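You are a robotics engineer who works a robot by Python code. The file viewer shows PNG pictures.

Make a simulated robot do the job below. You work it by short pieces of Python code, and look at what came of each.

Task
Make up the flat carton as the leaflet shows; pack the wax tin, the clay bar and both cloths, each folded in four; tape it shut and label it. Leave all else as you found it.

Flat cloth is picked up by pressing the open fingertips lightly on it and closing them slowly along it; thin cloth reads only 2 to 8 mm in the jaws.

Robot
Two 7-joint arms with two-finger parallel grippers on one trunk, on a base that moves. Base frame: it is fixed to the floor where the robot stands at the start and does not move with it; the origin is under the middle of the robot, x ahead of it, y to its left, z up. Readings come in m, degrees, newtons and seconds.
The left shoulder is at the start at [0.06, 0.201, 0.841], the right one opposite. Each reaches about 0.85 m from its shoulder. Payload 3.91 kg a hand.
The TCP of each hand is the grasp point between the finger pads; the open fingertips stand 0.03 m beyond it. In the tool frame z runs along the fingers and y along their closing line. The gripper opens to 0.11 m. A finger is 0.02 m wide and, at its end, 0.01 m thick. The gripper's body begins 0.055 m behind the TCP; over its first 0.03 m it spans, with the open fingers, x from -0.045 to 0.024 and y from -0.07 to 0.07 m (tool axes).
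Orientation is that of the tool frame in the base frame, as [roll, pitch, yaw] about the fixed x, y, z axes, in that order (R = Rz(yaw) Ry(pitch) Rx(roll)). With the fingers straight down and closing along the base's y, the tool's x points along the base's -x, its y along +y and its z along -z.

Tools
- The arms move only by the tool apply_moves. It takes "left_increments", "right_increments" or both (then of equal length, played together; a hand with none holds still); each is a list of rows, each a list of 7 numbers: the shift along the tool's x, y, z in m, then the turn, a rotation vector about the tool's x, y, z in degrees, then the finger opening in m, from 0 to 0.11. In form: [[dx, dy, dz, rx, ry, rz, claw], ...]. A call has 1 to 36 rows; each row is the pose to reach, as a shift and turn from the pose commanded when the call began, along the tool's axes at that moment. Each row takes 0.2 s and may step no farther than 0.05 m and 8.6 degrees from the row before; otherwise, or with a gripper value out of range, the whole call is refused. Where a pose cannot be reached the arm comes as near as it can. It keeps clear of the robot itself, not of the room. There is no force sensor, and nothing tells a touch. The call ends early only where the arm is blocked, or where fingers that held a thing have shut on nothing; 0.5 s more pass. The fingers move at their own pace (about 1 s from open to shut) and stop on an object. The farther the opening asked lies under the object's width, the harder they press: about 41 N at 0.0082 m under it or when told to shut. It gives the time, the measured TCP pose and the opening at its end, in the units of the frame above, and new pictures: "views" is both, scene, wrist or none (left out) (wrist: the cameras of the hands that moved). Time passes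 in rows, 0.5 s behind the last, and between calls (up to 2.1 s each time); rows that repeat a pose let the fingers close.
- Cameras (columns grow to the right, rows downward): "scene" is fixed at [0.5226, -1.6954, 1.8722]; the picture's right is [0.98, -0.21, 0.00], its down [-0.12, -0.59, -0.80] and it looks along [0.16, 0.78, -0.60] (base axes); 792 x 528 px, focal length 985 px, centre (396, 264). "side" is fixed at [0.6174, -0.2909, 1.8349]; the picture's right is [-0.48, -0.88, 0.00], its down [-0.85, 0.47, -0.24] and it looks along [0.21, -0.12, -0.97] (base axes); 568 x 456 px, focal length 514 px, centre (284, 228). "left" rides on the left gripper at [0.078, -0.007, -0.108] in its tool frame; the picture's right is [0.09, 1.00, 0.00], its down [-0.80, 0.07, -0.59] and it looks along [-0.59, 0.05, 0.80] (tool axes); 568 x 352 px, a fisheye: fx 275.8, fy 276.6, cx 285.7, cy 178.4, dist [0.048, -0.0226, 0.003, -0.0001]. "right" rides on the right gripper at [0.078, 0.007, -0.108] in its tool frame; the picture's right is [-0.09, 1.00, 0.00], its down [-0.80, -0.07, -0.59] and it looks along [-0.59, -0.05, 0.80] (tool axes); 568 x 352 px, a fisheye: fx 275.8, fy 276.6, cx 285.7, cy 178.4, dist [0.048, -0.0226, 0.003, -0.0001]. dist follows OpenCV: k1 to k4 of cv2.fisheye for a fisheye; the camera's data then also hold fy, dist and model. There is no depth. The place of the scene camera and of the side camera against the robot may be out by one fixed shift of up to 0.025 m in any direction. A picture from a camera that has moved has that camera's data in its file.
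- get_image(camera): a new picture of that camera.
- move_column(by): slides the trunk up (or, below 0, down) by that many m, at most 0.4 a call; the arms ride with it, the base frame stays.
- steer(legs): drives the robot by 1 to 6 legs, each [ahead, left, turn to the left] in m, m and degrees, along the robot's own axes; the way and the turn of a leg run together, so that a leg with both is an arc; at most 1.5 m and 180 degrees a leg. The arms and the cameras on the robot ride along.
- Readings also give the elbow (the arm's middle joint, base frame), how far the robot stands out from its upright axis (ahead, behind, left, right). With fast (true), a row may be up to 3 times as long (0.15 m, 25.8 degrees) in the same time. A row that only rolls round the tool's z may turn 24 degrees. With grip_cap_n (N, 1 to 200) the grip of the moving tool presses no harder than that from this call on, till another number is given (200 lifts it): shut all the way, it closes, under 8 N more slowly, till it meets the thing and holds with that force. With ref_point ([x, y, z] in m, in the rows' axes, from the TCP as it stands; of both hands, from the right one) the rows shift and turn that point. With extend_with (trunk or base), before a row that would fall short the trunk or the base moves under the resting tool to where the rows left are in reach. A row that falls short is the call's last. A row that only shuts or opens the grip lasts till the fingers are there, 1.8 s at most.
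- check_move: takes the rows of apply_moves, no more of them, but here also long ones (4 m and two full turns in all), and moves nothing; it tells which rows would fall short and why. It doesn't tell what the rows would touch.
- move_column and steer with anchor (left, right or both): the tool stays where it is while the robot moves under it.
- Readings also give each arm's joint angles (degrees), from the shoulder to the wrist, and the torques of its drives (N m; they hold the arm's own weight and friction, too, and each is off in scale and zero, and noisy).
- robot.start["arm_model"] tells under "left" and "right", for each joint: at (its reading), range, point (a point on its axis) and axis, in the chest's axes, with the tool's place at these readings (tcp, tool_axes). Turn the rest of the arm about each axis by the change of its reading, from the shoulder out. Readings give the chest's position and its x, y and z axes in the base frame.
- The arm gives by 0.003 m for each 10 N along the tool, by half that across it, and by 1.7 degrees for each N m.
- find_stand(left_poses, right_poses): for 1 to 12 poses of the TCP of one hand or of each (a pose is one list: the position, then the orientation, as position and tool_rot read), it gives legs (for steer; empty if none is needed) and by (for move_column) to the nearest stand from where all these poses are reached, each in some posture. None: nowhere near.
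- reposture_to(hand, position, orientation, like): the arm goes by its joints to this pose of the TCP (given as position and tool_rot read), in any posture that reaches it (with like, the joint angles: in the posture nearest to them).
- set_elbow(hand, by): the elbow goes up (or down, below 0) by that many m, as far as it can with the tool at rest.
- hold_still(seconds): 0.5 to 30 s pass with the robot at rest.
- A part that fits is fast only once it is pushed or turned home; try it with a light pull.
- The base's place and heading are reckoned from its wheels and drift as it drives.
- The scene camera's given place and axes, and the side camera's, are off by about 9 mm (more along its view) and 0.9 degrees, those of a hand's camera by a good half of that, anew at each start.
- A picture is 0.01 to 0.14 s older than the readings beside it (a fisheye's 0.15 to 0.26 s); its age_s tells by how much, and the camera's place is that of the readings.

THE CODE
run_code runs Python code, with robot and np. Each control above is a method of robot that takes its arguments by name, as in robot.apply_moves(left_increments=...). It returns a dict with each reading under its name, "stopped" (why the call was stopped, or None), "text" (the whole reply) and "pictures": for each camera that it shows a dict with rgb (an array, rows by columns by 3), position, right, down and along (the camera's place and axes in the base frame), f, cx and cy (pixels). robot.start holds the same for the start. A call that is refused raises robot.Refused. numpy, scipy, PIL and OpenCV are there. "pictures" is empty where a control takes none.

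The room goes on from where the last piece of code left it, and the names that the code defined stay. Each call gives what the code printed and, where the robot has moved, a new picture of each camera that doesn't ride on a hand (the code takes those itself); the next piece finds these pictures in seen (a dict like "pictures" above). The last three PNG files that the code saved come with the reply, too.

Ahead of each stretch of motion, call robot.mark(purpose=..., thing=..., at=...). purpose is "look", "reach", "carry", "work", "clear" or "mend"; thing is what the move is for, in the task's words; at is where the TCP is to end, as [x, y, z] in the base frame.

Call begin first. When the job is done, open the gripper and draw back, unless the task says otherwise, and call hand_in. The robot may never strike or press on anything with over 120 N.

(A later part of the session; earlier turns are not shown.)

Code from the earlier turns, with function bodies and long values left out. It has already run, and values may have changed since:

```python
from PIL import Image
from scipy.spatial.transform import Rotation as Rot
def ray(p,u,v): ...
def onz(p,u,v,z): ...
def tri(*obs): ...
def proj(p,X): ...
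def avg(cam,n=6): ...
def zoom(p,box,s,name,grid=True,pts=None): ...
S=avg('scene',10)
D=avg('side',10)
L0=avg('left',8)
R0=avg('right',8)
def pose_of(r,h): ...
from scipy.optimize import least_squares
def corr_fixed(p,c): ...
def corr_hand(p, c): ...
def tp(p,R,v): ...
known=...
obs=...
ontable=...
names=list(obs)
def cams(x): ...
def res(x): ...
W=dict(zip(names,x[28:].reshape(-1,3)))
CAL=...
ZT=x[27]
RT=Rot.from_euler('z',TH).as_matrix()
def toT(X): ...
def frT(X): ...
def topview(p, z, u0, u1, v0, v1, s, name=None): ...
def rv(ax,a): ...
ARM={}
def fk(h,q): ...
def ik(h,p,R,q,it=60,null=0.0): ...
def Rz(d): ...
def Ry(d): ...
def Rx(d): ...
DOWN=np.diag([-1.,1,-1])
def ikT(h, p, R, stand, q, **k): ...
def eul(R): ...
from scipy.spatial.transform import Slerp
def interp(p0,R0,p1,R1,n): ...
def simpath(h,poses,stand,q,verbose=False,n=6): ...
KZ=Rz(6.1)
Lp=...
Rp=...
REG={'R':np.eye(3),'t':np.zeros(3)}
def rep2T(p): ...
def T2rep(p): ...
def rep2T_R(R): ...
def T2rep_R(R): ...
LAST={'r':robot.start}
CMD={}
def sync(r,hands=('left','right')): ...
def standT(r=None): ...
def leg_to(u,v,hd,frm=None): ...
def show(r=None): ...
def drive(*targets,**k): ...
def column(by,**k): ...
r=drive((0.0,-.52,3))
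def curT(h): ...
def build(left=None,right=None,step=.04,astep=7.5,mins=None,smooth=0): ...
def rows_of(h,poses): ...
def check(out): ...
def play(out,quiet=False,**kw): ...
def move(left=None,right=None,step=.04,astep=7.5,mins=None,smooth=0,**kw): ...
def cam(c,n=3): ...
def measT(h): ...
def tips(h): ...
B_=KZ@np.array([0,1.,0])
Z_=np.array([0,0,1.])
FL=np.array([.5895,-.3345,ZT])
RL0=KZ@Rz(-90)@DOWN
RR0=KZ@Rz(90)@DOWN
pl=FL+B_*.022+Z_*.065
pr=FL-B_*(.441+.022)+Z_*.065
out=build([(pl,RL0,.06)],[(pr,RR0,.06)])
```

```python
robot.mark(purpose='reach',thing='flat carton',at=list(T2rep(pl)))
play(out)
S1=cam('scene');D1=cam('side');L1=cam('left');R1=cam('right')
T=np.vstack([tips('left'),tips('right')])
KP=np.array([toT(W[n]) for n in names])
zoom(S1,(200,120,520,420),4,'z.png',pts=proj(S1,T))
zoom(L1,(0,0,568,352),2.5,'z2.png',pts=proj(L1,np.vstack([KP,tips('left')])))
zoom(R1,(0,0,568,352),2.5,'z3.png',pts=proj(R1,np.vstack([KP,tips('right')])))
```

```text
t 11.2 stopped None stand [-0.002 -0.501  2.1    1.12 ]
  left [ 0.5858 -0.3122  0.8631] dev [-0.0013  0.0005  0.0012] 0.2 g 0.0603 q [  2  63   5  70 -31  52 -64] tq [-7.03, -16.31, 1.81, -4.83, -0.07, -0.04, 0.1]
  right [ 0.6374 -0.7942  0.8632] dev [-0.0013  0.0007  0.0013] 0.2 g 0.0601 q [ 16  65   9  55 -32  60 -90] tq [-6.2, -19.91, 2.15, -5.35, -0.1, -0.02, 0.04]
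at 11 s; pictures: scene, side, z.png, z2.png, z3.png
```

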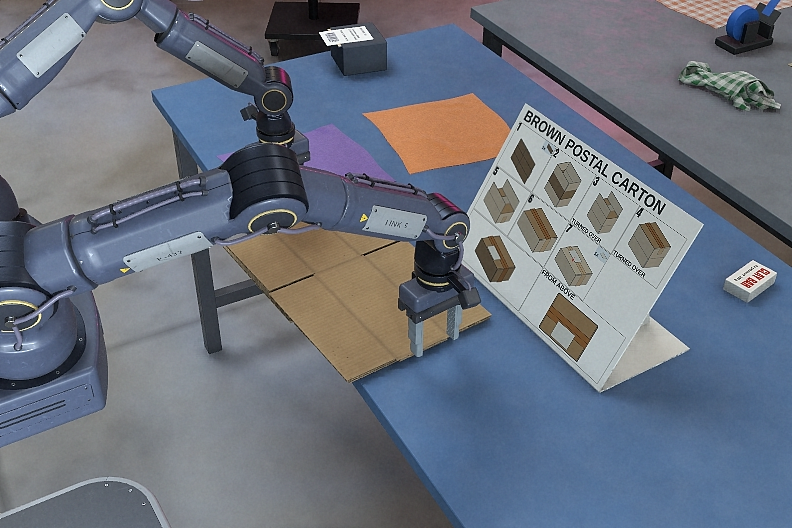

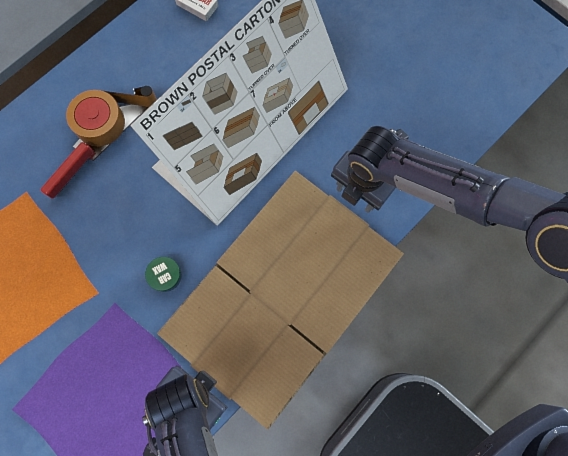

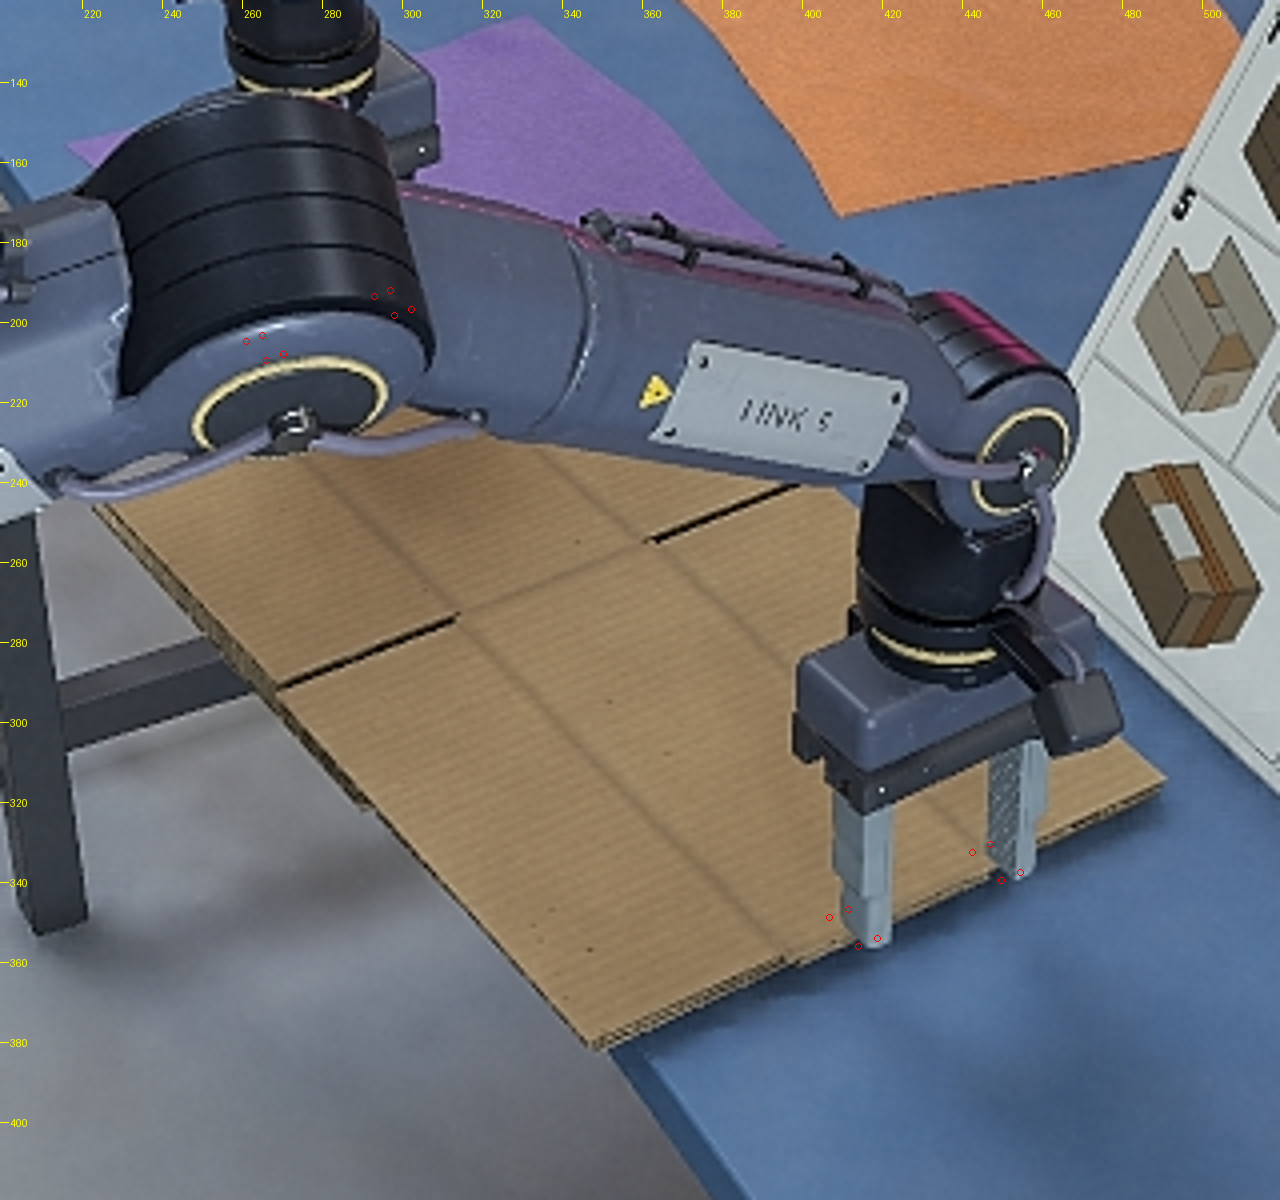

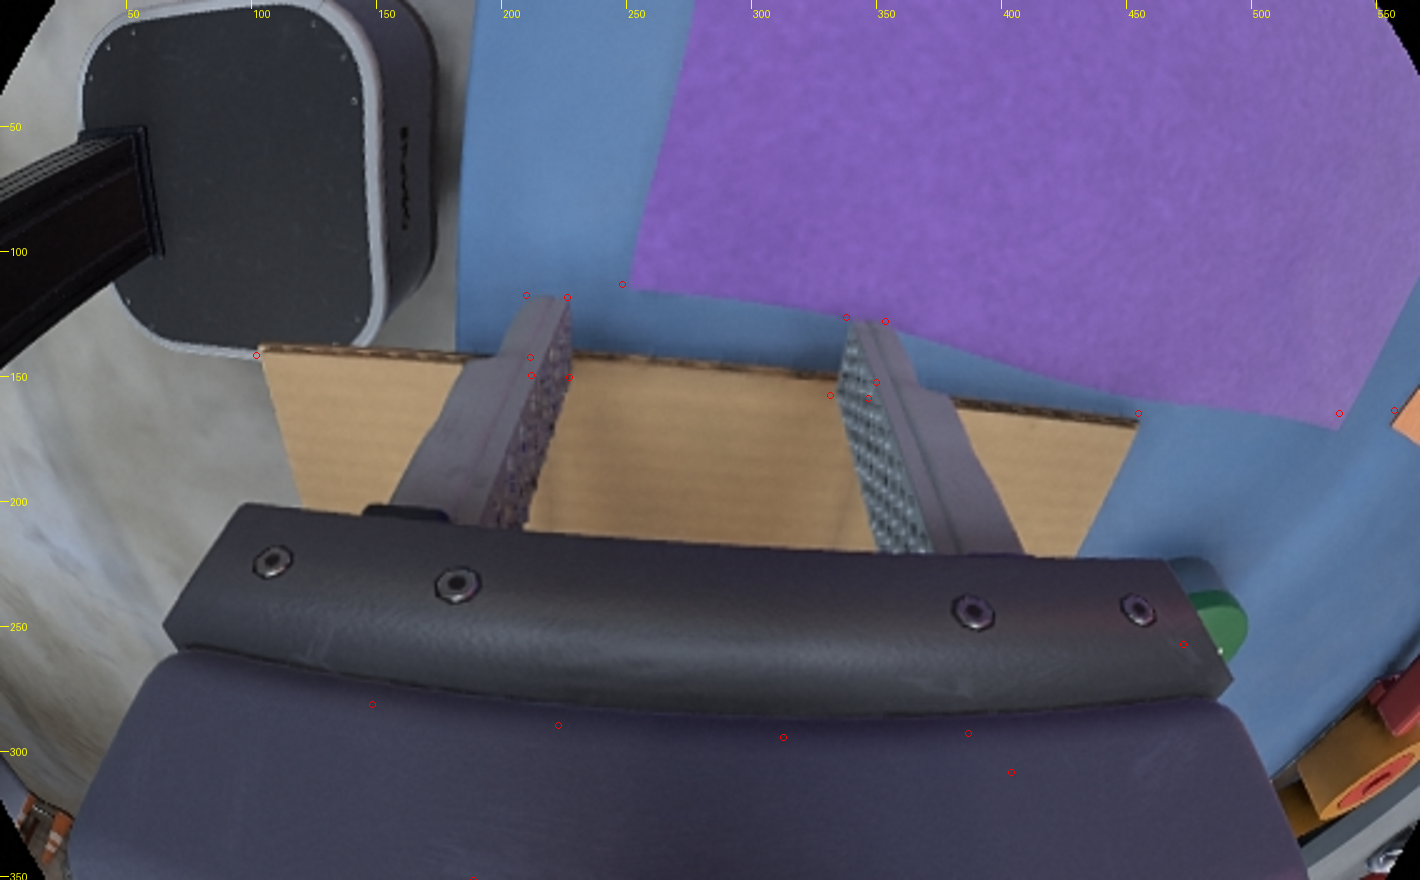

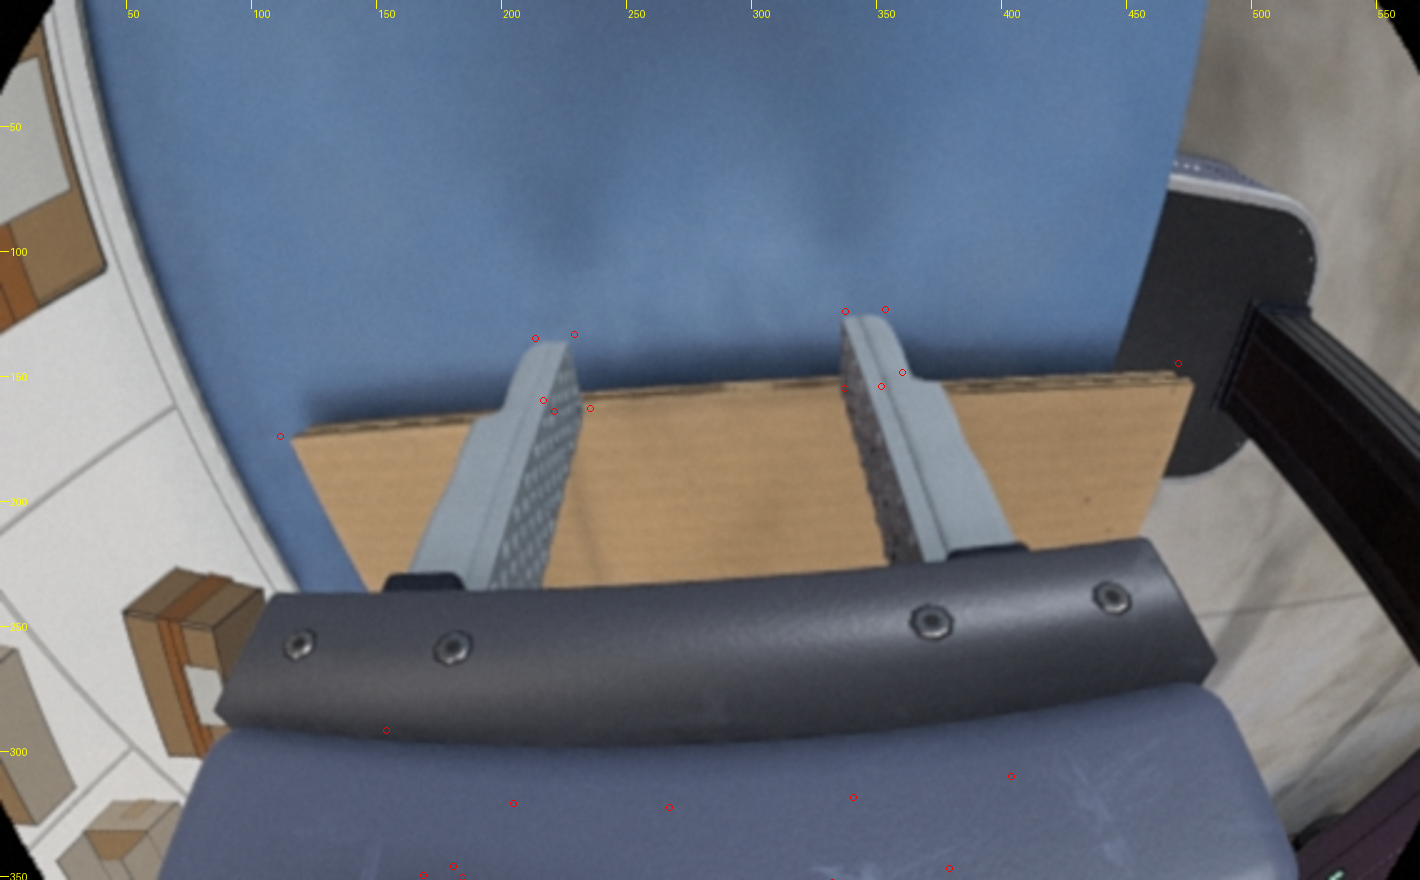

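```python
def rawshot(c,n=3): return avg(c,n)
SH={'S':('scene',S,None),'D':('side',D,None),'L':('left',L0,0),'R':('right',R0,0),'L1':('left',rawshot('left'),1),'R1':('right',rawshot('right'),1)}
KN=[(c,P3,uv,0) for c,P3,uv in known]
pL1,RL1=pose_of(LAST['r'],'left');pR1,RR1=pose_of(LAST['r'],'right')
KN+=[('L1',tp(pL1,RL1,[.01,-.03,.03]),(227,118.5),1),('L1',tp(pL1,RL1,[-.01,-.03,.03]),(228.5,150),1),('L1',tp(pL1,RL1,[.01,.03,.03]),(339.5,127.5),1),('L1',tp(pL1,RL1,[-.01,.03,.03]),(333.5,157),1),
('R1',tp(pR1,RR1,[.01,-.03,.03]),(227,136),1),('R1',tp(pR1,RR1,[-.01,-.03,.03]),(232.5,163),1),('R1',tp(pR1,RR1,[.01,.03,.03]),(337,126),1),('R1',tp(pR1,RR1,[-.01,.03,.03]),(336,155),1),
('S',tp(pR1,RR1,[.01,.03,.03]),(422,354.7),1),('S',tp(pR1,RR1,[.01,.039,.03]),(416,356.8),1),('S',tp(pR1,RR1,[.01,-.03,.03]),(452.5,339.5),1),('S',tp(pR1,RR1,[.01,-.039,.03]),(458,337.3),1)]
obs['c_nearL']['L1']=(104.5,140.5);obs['c_farL']['L1']=(455,169.5);obs['purp_nearR']['L1']=(252,114.5);obs['purp_farR']['L1']=(535,171);obs['or_nearR']['L1']=(556,170)
obs['c_farR']['R1']=(115.5,174.5);obs['c_nearR']['R1']=(477,153)
def regmat(d,c=np.array([.8,-.35,0])):
    R=Rot.from_euler('z',d[2]).as_matrix();return R,c-R@c+np.array([d[0],d[1],0])
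def runBA(nst):
    global W,ZT,CAL,DR
    names=list(obs)
    def unpack(x):
        sh=x[24:27];a=x[0:6].copy();a[:3]+=sh;b=x[6:12].copy();b[:3]+=sh
        cal={'scene':a,'side':b,'left':x[12:18],'right':x[18:24]}
        dr=np.vstack([np.zeros(3),x[29:29+3*nst].reshape(-1,3)])
        C={}
        for k,(c,p,s) in SH.items():
            if s is None: C[k]=corr_fixed(p,cal[c])
            else:
                q=corr_hand(p,cal[c]);R,t=regmat(dr[s]);q['position']=R@q['position']+t
                for kk in('right','down','along'): q[kk]=R@q[kk]
                C[k]=q
        return cal,dr,C,x[29+3*nst:].reshape(-1,3)
    def res(x):
        cal,dr,C,X=unpack(x);r=[]
        for c,P3,uv,s in KN:
            R,t=regmat(dr[s]);r+=list((proj(C[c],R@P3+t)[0]-uv)/(0.8 if c in 'SD' else 1.2))
        for i,n in enumerate(names):
            for c,uv in obs[n].items(): r+=list((proj(C[c],X[i])[0]-uv)/(0.7 if c in 'SD' else 1.))
            if n in ontable: r.append((X[i,2]-x[27]-ontable[n])/.001)
        for k in(0,6): r+=list(x[k:k+3]/.006)+list(x[k+3:k+6]/.009)
        for k in(12,18): r+=list(x[k:k+3]/.003)+list(x[k+3:k+6]/.006)
        r+=list(x[24:27]/.013)+[x[28]]+list(dr[1:].ravel()/.015)
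        return np.array(r)
    X0=np.array([W[n] if n in W else [.8,-.3,.8] for n in names])
    sol=least_squares(res,np.r_[np.zeros(27),.797,0,np.zeros(3*nst),X0.ravel()],x_scale=.01,loss='soft_l1')
    CAL,DR,C,X=unpack(sol.x);W=dict(zip(names,X));ZT=sol.x[27]
    print('rms',np.sqrt(np.mean(sol.fun**2)),'max',np.abs(sol.fun).max(),'ZT',ZT,'drift',DR);print(CAL)
    return C
C=runBA(1)
REG['R'],REG['t']=regmat(DR[1])
for n in W: print(n,toT(W[n]))
show()
```

```text
rms 0.6475216213127545 max 2.4252615412530076 ZT 0.798934151623771 drift [[ 0.      0.      0.    ]
 [-0.0002  0.0013  0.0145]]
{'scene': array([ 0.0163, -0.0023,  0.0036, -0.0078, -0.0047,  0.0037]), 'side': array([ 0.0139, -0.0028, -0.0019, -0.0093,  0.0014,  0.0009]), 'left': array([ 0.0018,  0.0022,  0.0059,  0.0022, -0.0024,  0.0051]), 'right': array([ 0.0005, -0.0035,  0.0023, -0.0113,  0.0044,  0.0053])}
c_nearL [ 0.452  -0.3522  0.805 ]
c_farL [ 0.7264 -0.3224  0.8049]
c_farR [ 0.7733 -0.7536  0.8118]
c_nearR [ 0.4938 -0.7837  0.8137]
slot_near_in [ 0.5569 -0.5169  0.8119]
slot_far_in [ 0.6559 -0.507   0.812 ]
slot_near_out [ 0.4689 -0.5279  0.8124]
slot_far_out [ 0.7445 -0.4979  0.8109]
Rn [ 0.5842 -0.7766  0.8115]
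Rf [ 0.683  -0.766   0.8111]
Ln [ 0.541  -0.3398  0.8045]
Lf [ 0.6361 -0.3294  0.8059]
tin [ 0.8039 -0.4093  0.825 ]
purp_nearR [ 0.5628 -0.3158  0.8009]
purp_farR [ 0.8333 -0.3027  0.8007]
purp_farL [ 0.8161 -0.0338  0.8007]
purp_nearL [ 0.5449 -0.0474  0.8007]
or_nearR [ 0.8709 -0.2928  0.8009]
or_nearL [ 0.8977 -0.0224  0.8009]
leafL [ 0.8049 -0.5554  0.8015]
leafR [ 0.8307 -0.9773  0.8011]
leafTL [ 0.9573 -0.5459  1.0609]
t 11.2 stopped None stand [-0.002 -0.51   2.931  1.12 ]
  left [ 0.5824 -0.3121  0.8631] dev [-0.0013  0.0004  0.0012] 0.2 g 0.0603 q [  2  63   5  70 -31  52 -64] tq [-7.03, -16.31, 1.81, -4.83, -0.07, -0.04, 0.1]
  right [ 0.641  -0.7933  0.8632] dev [-0.0013  0.0006  0.0013] 0.2 g 0.0601 q [ 16  65   9  55 -32  60 -90] tq [-6.2, -19.91, 2.15, -5.35, -0.1, -0.02, 0.04]
at 11 s; pictures: none, as the robot has not moved
```

```python
KZ=Rz(5.9);A_=KZ[:,0];B_=KZ[:,1]
FL=np.array([.5885,-.3346,ZT]);CL,CW=.261,.178
RL0=KZ@Rz(-90)@DOWN;RR0=KZ@Rz(90)@DOWN
def Lpose(th):
    tilt=np.interp(th,[30,105],[0,45])
    R=KZ@Rx(-tilt)@Rz(-90)@DOWN
    corner=FL+B_*(.0205-0.02*(1-np.cos(np.radians(tilt))))+Z_*.0008   # outer tip corner
    return (corner-R@np.array([.01,0,.03]),R,.06)
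def Rpose(th,over=0.):
    t=np.radians(th);tilt=np.interp(th,[15,90],[0,22])
    fold=FL-B_*(CL+CW*np.cos(t)-over)+Z_*(.0035+CW*np.sin(t))
    R=KZ@Rx(-tilt)@Rz(90)@DOWN
    dep=np.interp(th,[2.2,8,40],[.0085,.012,.022])
    return (fold-R@np.array([-.01,0,.03-dep]),R,.06)
robot.mark(purpose='work',thing='flat carton',at=list(T2rep(Rpose(40)[0])))
l0=Lpose(0);r0=Rpose(2.2,-.005)
ths=[(2.2,.001),(3,.003),(5,.004),(8,.004),(12,.004),(16,.004),(21,.003),(27,.003),(33,.002),(40,.002)]
Lw=[(l0[0]+B_*.004+Z_*.012,l0[1],.06),(l0[0]+B_*.003,l0[1],.06)]+[Lpose(t) for t,o in ths]
Rw=[(r0[0]+Z_*.012-B_*.002,r0[1],.06),r0]+[Rpose(t,o) for t,o in ths]
move(Lw,Rw,step=.02,mins=[1,2,2]+[1]*9)
def handviews(name='h.png',s=1.3):
    a=cam('left',1);b=cam('right',1)
    im=Image.fromarray(np.hstack([a['rgb'],b['rgb']]));im.resize((int(im.width*s),int(im.height*s)),Image.BICUBIC).save(name);return a,b
handviews();
```

```text
t 15.0 stopped None stand [-0.002 -0.51   2.931  1.12 ]
  left [ 0.5854 -0.3145  0.8318] dev [-0.0017  0.0066  0.0012] 0.8 g 0.0601 q [  6  66   8  68 -30  48 -69] tq [-11.28, -14.58, 6.81, -2.99, 1.58, -1.04, 0.11]
  right [ 0.6295 -0.7421  0.9298] dev [-0.0006 -0.0054  0.0037] 1.0 g 0.0601 q [  4  58   4  63 -36  63 -78] tq [-10.71, -13.49, 6.84, -2.79, 2.14, -0.54, 0.03]
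at 15 s; pictures: scene, side, h.png
```

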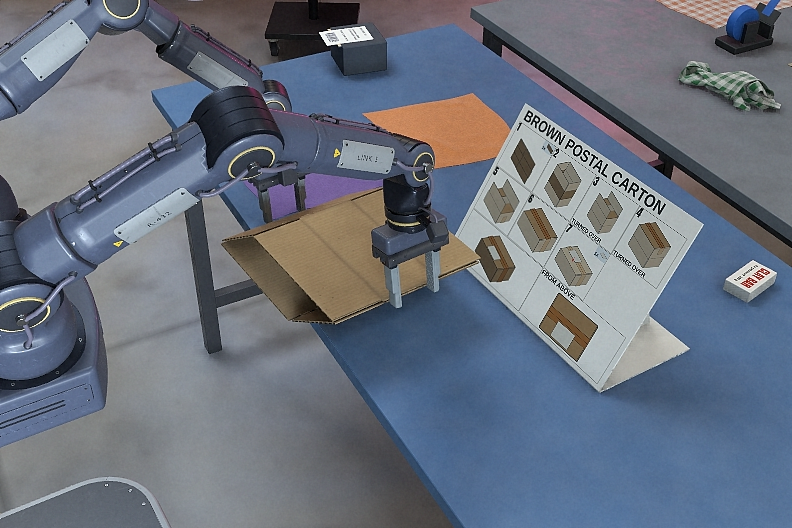

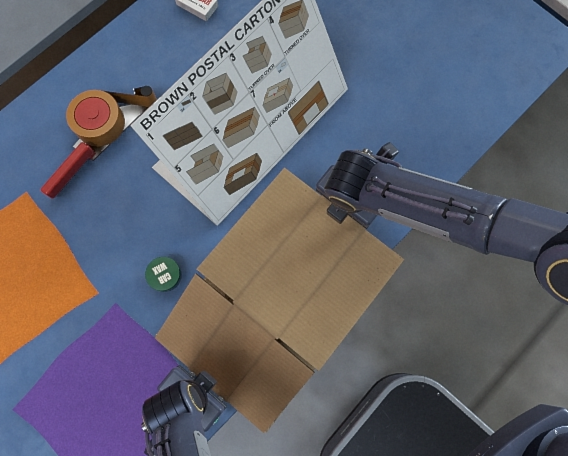

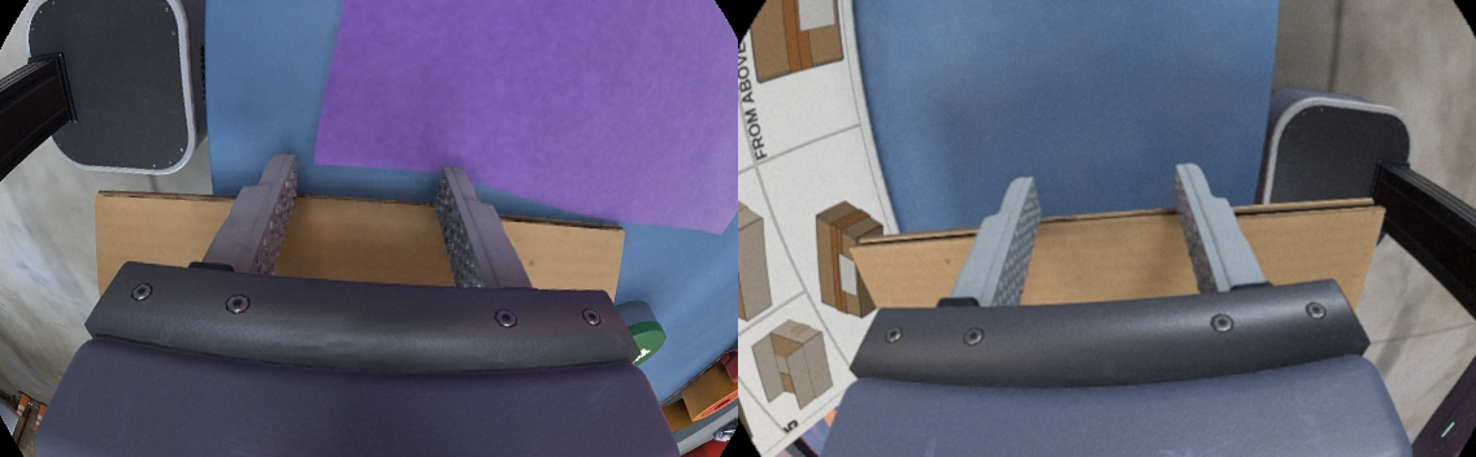

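```python
from PIL import ImageDraw
def tube_edges(th,org=None,R=None,flap=.09,hh=.0495):
    org=FL if org is None else org;R=KZ if R is None else R
    t=np.radians(th);c=[np.array([0,0,.0016]),np.array([0,-CL,.0016]),np.array([0,-CL-CW*np.cos(t),.0016+CW*np.sin(t)]),np.array([0,-CW*np.cos(t),.0016+CW*np.sin(t)])]
    E=[]
    for i in range(4):
        for a in(-hh-flap,hh+flap): E.append((c[i]+[a,0,0],c[(i+1)%4]+[a,0,0]))
        E.append((c[i]+[-hh-flap,0,0],c[i]+[hh+flap,0,0]))
    return [(org+R@a,org+R@b) for a,b in E]
def overlay(p,box,s,name,E=(),pts=None,col=(255,0,0)):
    zoom(p,box,s,name,pts=proj(p,pts) if pts is not None else None)
    im=Image.open(name);d=ImageDraw.Draw(im)
    for a,b in E:
        uv=proj(p,np.linspace(a,b,12));uv=(uv-[box[0],box[1]]+.5)*s
        d.line([tuple(q) for q in uv],fill=col,width=1)
    im.save(name)
S1=cam('scene');D1=cam('side')
E=tube_edges(38,FL+B_*.008)
overlay(S1,(200,150,520,380),4,'z.png',E);overlay(D1,(130,140,430,450),3.5,'z2.png',E)
```

```text
at 15 s; pictures: z.png, z2.png
```

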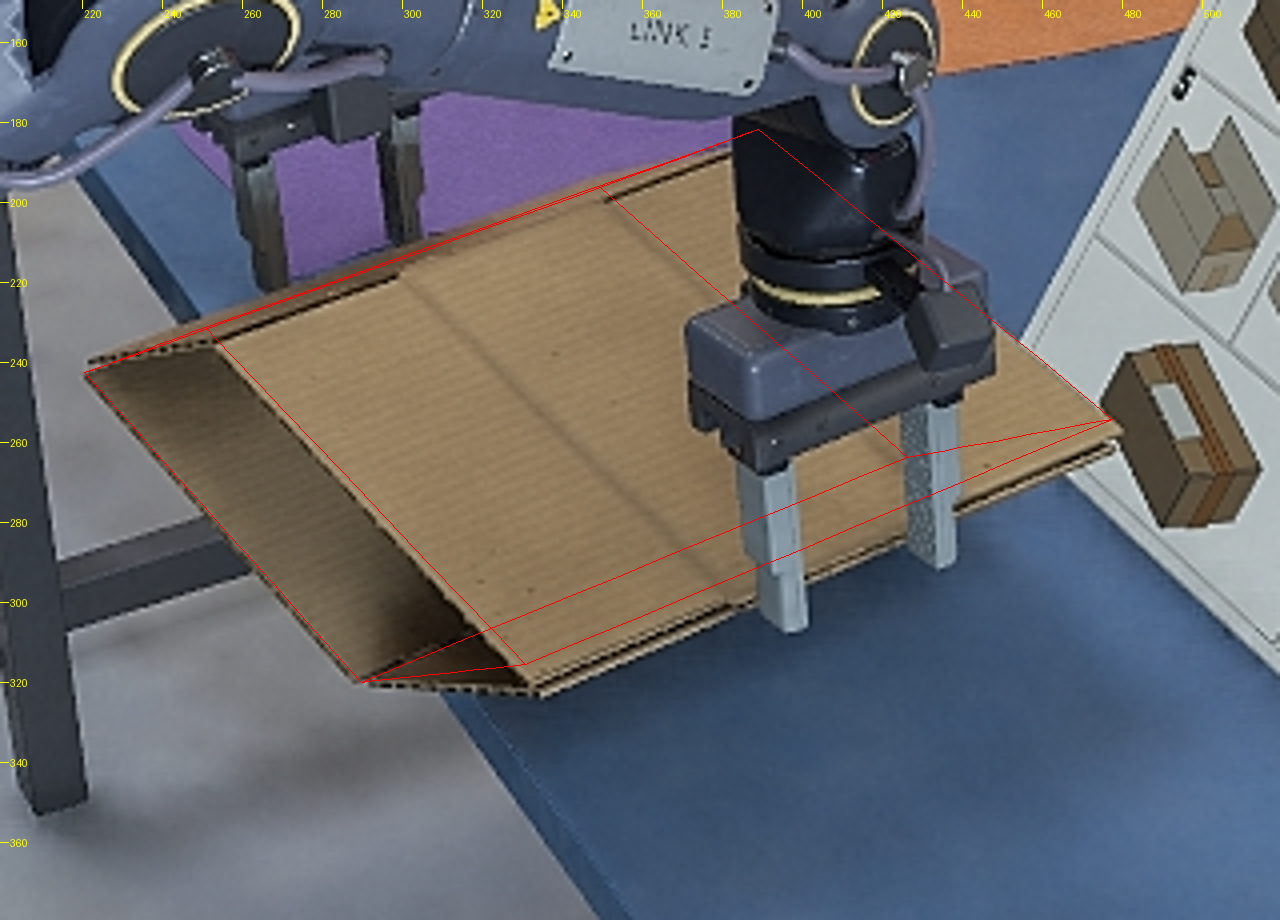

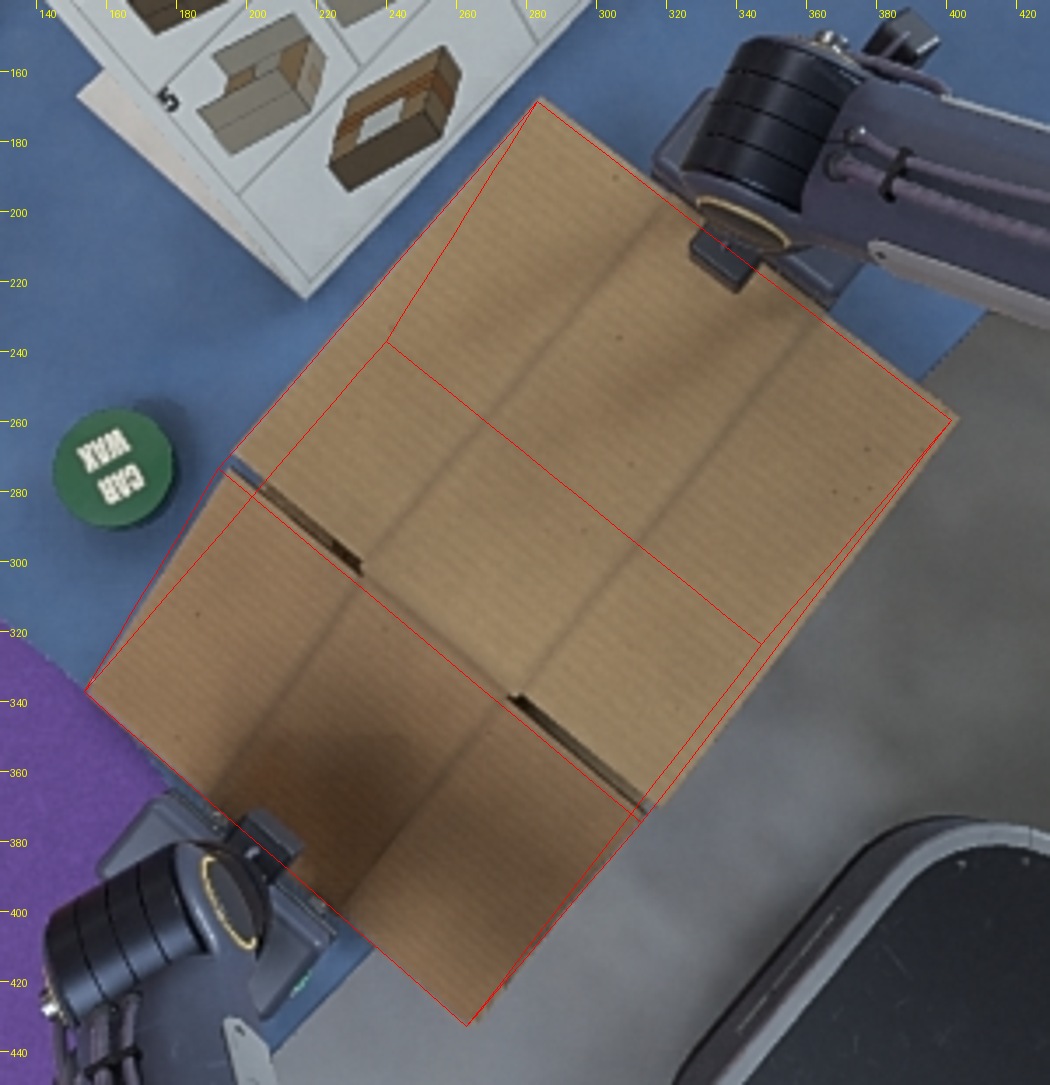

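```python
for a,b in [((331.5,320.5),(403.5,259)),((479.5,257),(283.5,167.5)),((253,235.5),(316,371)),((299,218.5),(275,339))]:
    X,e_=tri((S1,*a),(D1,*b));print(X,e_,KZ.T@(X-FL))
print((tips('right')-FL)@KZ);print((tips('left')-FL)@KZ)
```

```text
[ 0.4882 -0.7453  0.9053] [0.0004094573516227876, 0.0004094573516225208] [-0.142  -0.3983  0.1063]
[ 0.7696 -0.7145  0.9061] [0.00017989460668973938, 0.00017989460668951522] [ 0.1411 -0.3965  0.1072]
[ 0.4635 -0.4888  0.9069] [0.00013382157240641014, 0.00013382157240633918] [-0.1402 -0.1405  0.108 ]
[ 0.5525 -0.4766  0.9054] [0.00010529888340140776, 0.00010529888340145113] [-0.0504 -0.1376  0.1064]
[[ 0.029  -0.4041  0.0998]
 [ 0.029  -0.4238  0.1027]
 [ 0.038  -0.4041  0.0998]
 [ 0.038  -0.4239  0.1027]
 [-0.0311 -0.404   0.0997]
 [-0.0311 -0.4238  0.1026]
 [-0.0401 -0.404   0.0997]
 [-0.0401 -0.4238  0.1026]]
[[-0.031   0.0076  0.0038]
 [-0.031   0.0275  0.002 ]
 [-0.04    0.0076  0.0038]
 [-0.04    0.0275  0.0019]
 [ 0.0291  0.0077  0.004 ]
 [ 0.0291  0.0277  0.0022]
 [ 0.0381  0.0078  0.004 ]
 [ 0.0381  0.0277  0.0022]]
at 15 s; pictures: none, as the robot has not moved
```

```python
def Rpose(th):
    t=np.radians(th);tilt=np.interp(th,[55,90,110],[7.3,22,22]);over=np.interp(th,[35,60,90,110],[.011,.009,.005,.002])
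    fold=FL-B_*(CL+CW*np.cos(t)-over)+Z_*(.0035+CW*np.sin(t))
    R=KZ@Rx(-tilt)@Rz(90)@DOWN
    dep=np.interp(th,[35,45,55,70],[.0104,.014,.02,.025])
    return (fold-R@np.array([-.01,0,.03-dep]),R,.06)
def Lpose(th):
    tilt=np.interp(th,[35,50,105,115],[6,10,45,50])
    R=KZ@Rx(-tilt)@Rz(-90)@DOWN
    corner=FL+B_*(.0205-0.02*(1-np.cos(np.radians(tilt))))+Z_*.0005
    return (corner-R@np.array([.01,0,.03]),R,.06)
ths=list(range(40,101,5))
robot.mark(purpose='work',thing='flat carton',at=list(T2rep(Rpose(100)[0])))
move([Lpose(t) for t in ths],[Rpose(t) for t in ths],step=.025)
S1=cam('scene');D1=cam('side')
E=tube_edges(100,FL+B_*.003)
overlay(S1,(180,100,500,360),4,'z.png',E);handviews();
```

```text
t 18.2 stopped None stand [-0.002 -0.51   2.931  1.12 ]
  left [ 0.5842 -0.3046  0.8297] dev [-0.0015  0.0022  0.0012] 0.2 g 0.0603 q [ 32  73  33  64 -13  52 -99] tq [-6.37, -16.08, 3.92, -1.68, 0.41, 0.12, 0.19]
  right [ 0.6114 -0.5659  0.9877] dev [-0.0011  0.0014  0.0016] 0.3 g 0.0601 q [-20  65   0  55 -40  80 -58] tq [-6.21, -19.14, 1.79, -5.91, -0.25, 0.09, -0.06]
at 18 s; pictures: scene, side, z.png, h.png
```

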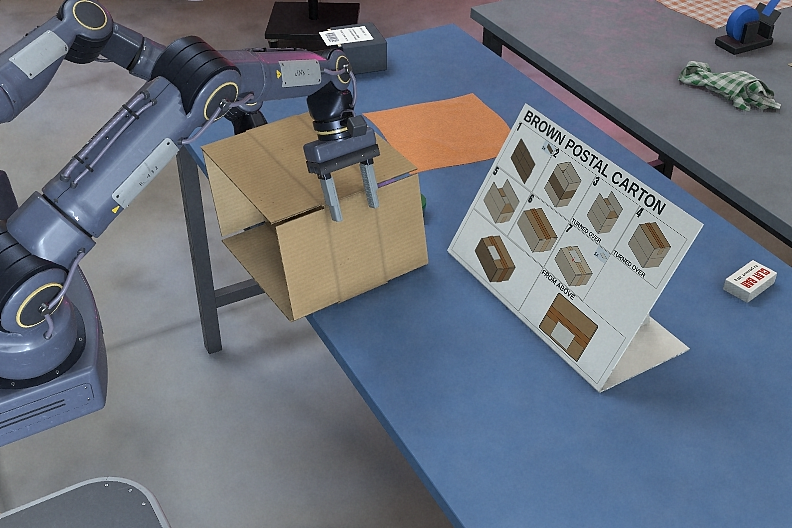

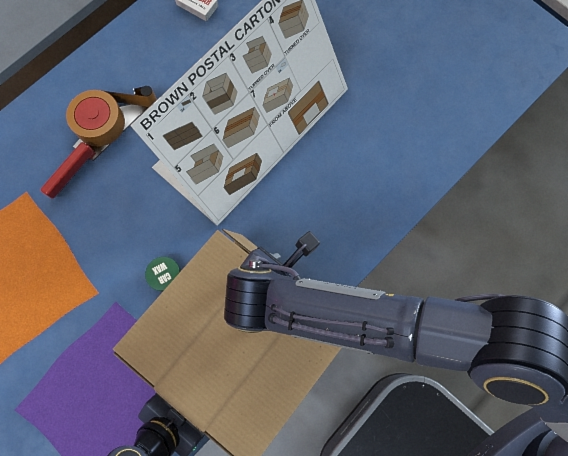

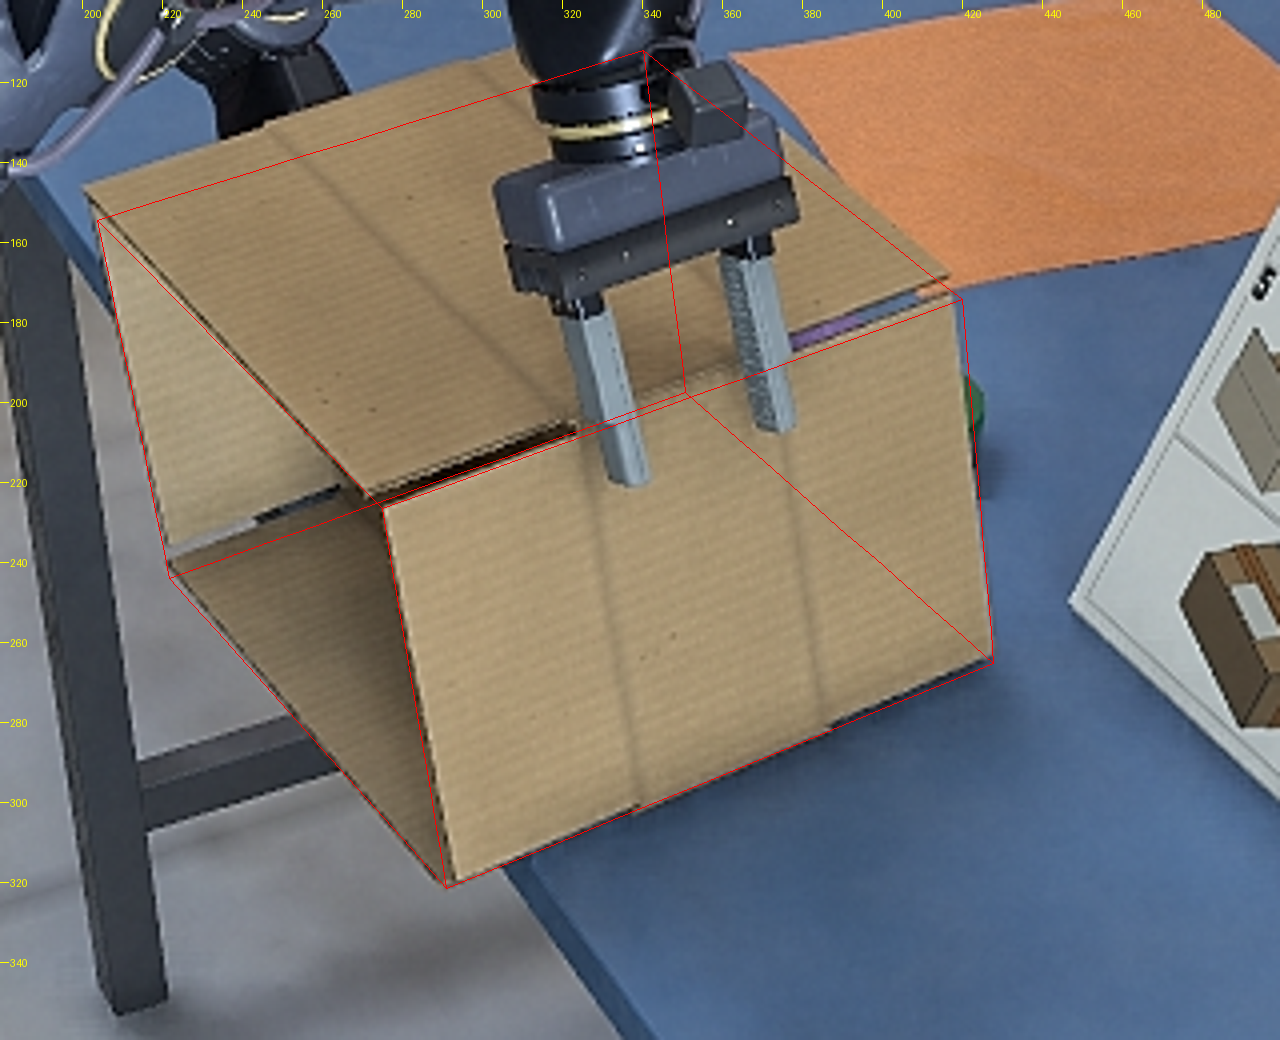

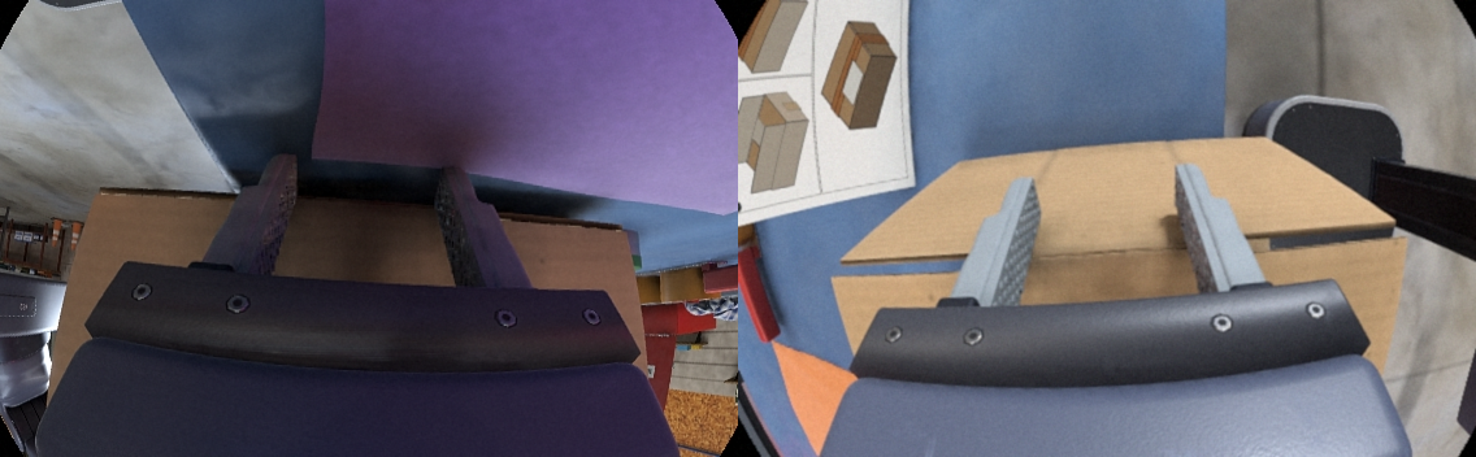

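```python
ths=[95,90,85,80]
robot.mark(purpose='clear',thing='carton',at=list(T2rep(Rpose(80)[0])))
move(None,[Rpose(t) for t in ths],step=.025)
S1=cam('scene');D1=cam('side')
E=tube_edges(90,FL+B_*.003)
overlay(S1,(180,100,500,360),4,'z.png',E);handviews();
```

```text
t 19.4 stopped None stand [-0.002 -0.51   2.931  1.12 ]
  left [ 0.5839 -0.3046  0.8297] dev [-0.0017  0.0022  0.0012] 0.1 g 0.0603 q [ 32  73  33  64 -13  52 -99] tq [-6.41, -15.81, 3.49, -1.69, 0.34, 0.14, 0.21]
  right [ 0.6181 -0.626   0.987 ] dev [-0.0006  0.0006  0.0015] 0.3 g 0.0601 q [-14  59   1  60 -40  74 -64] tq [-6.45, -17.61, 2.09, -5.35, -0.06, 0.11, -0.05]
at 19 s; pictures: scene, side, z.png, h.png
```

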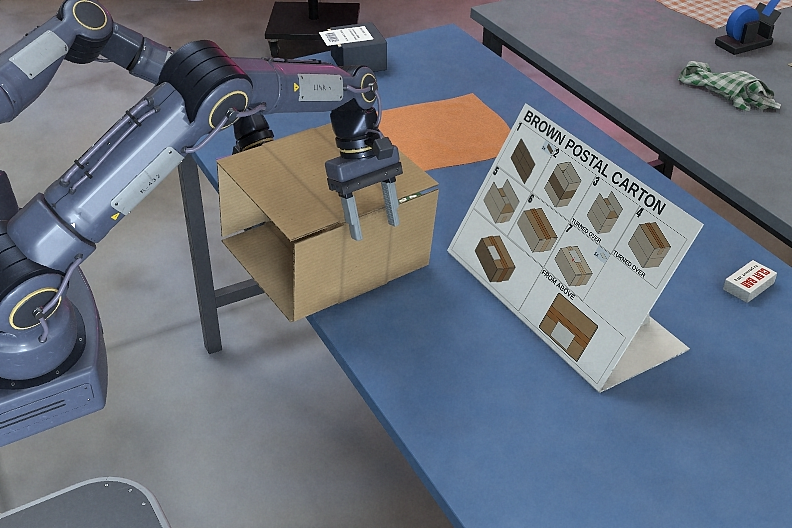

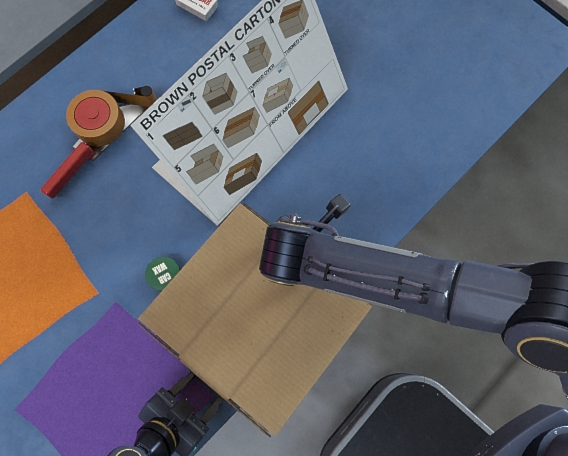

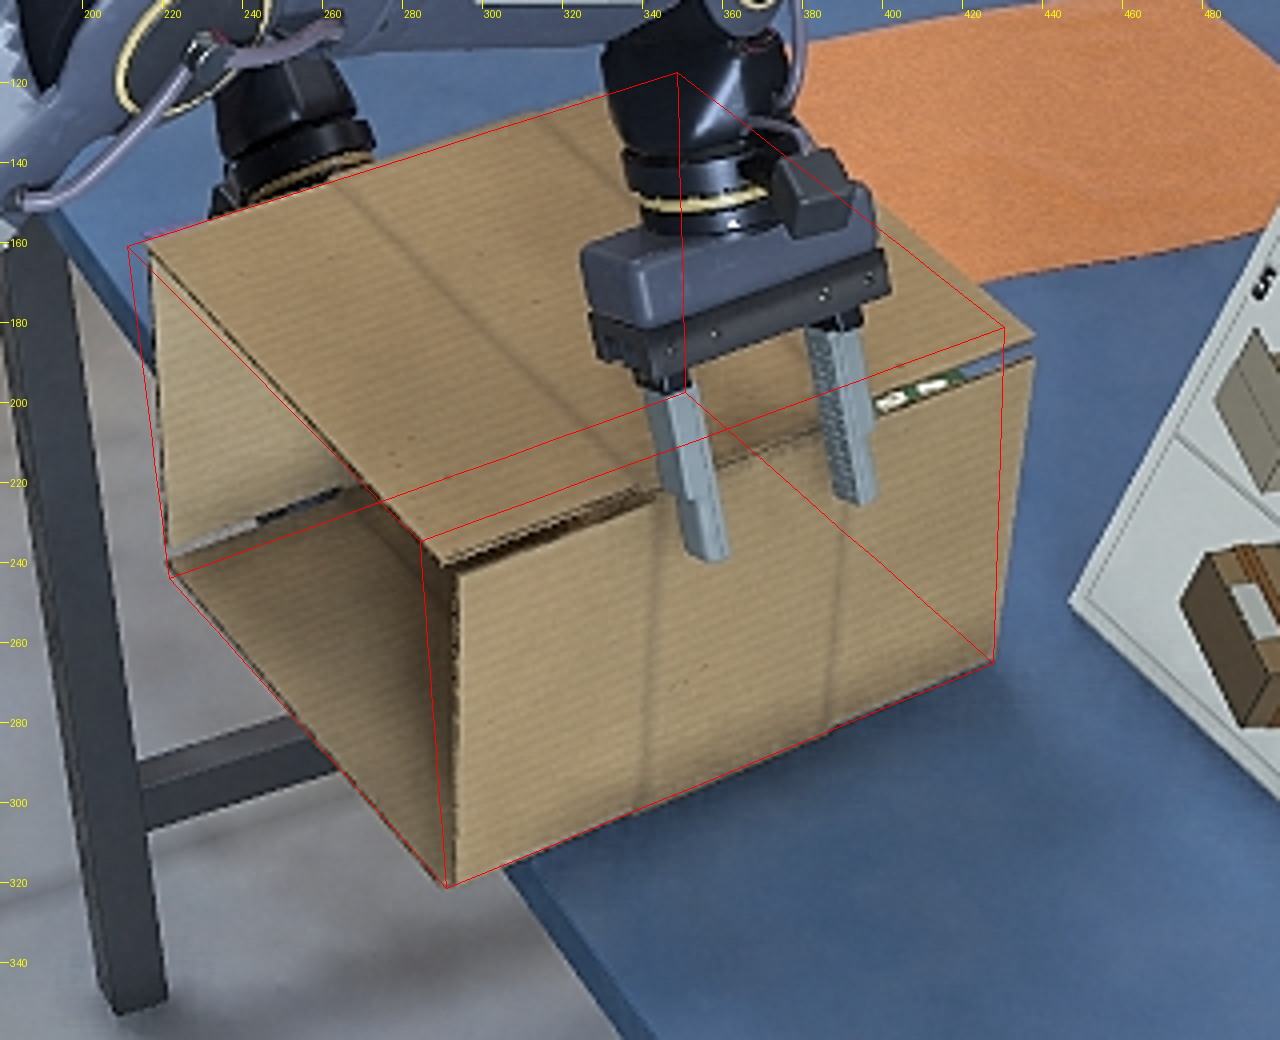

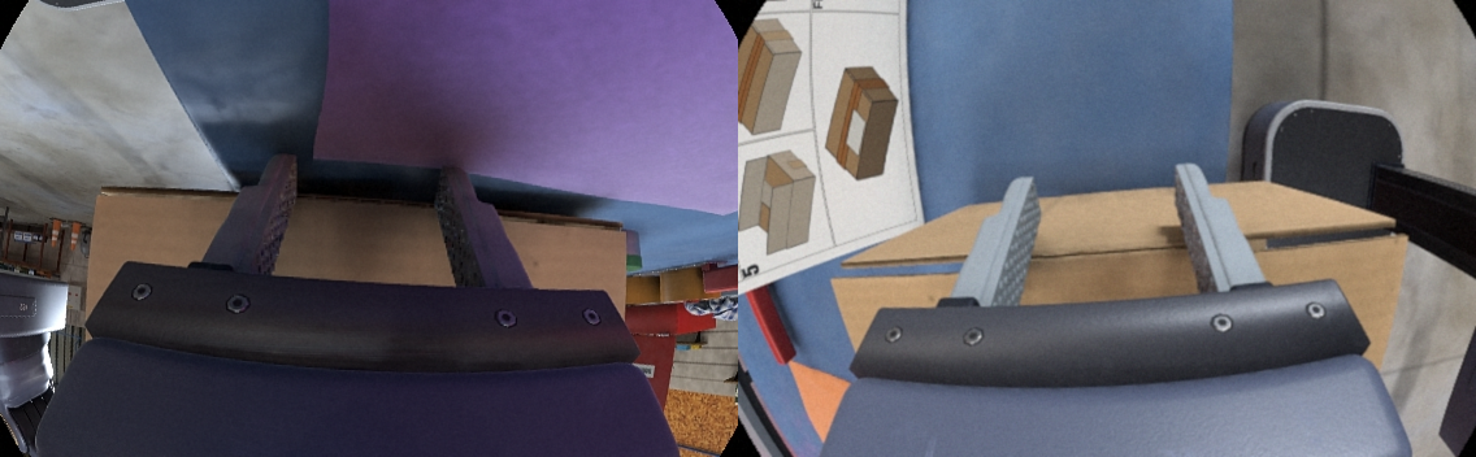

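```python
ths=[75,70,65,60,55]
def Rb(t):
    p,R,g=Rpose(t);return (p-B_*.004-Z_*.003,R,g)
robot.mark(purpose='clear',thing='carton',at=list(T2rep(Rb(55)[0])))
move(None,[Rb(t) for t in ths],step=.025)
S1=cam('scene');D1=cam('side')
E=tube_edges(60,FL+B_*.003)
overlay(S1,(180,100,500,360),4,'z.png',E);handviews();
```

```text
t 20.7 stopped None stand [-0.002 -0.51   2.931  1.12 ]
  left [ 0.5839 -0.3046  0.8297] dev [-0.0017  0.0022  0.0012] 0.2 g 0.0603 q [ 32  73  33  64 -13  52 -99] tq [-6.73, -15.44, 3.65, -1.79, 0.33, 0.15, 0.18]
  right [ 0.6246 -0.698   0.9577] dev [-0.0016  0.001   0.0013] 0.3 g 0.0601 q [  0  56   5  64 -35  66 -75] tq [-6.93, -17.75, 2.64, -6.31, 0.0, 0.13, -0.07]
at 21 s; pictures: scene, side, z.png, h.png
```

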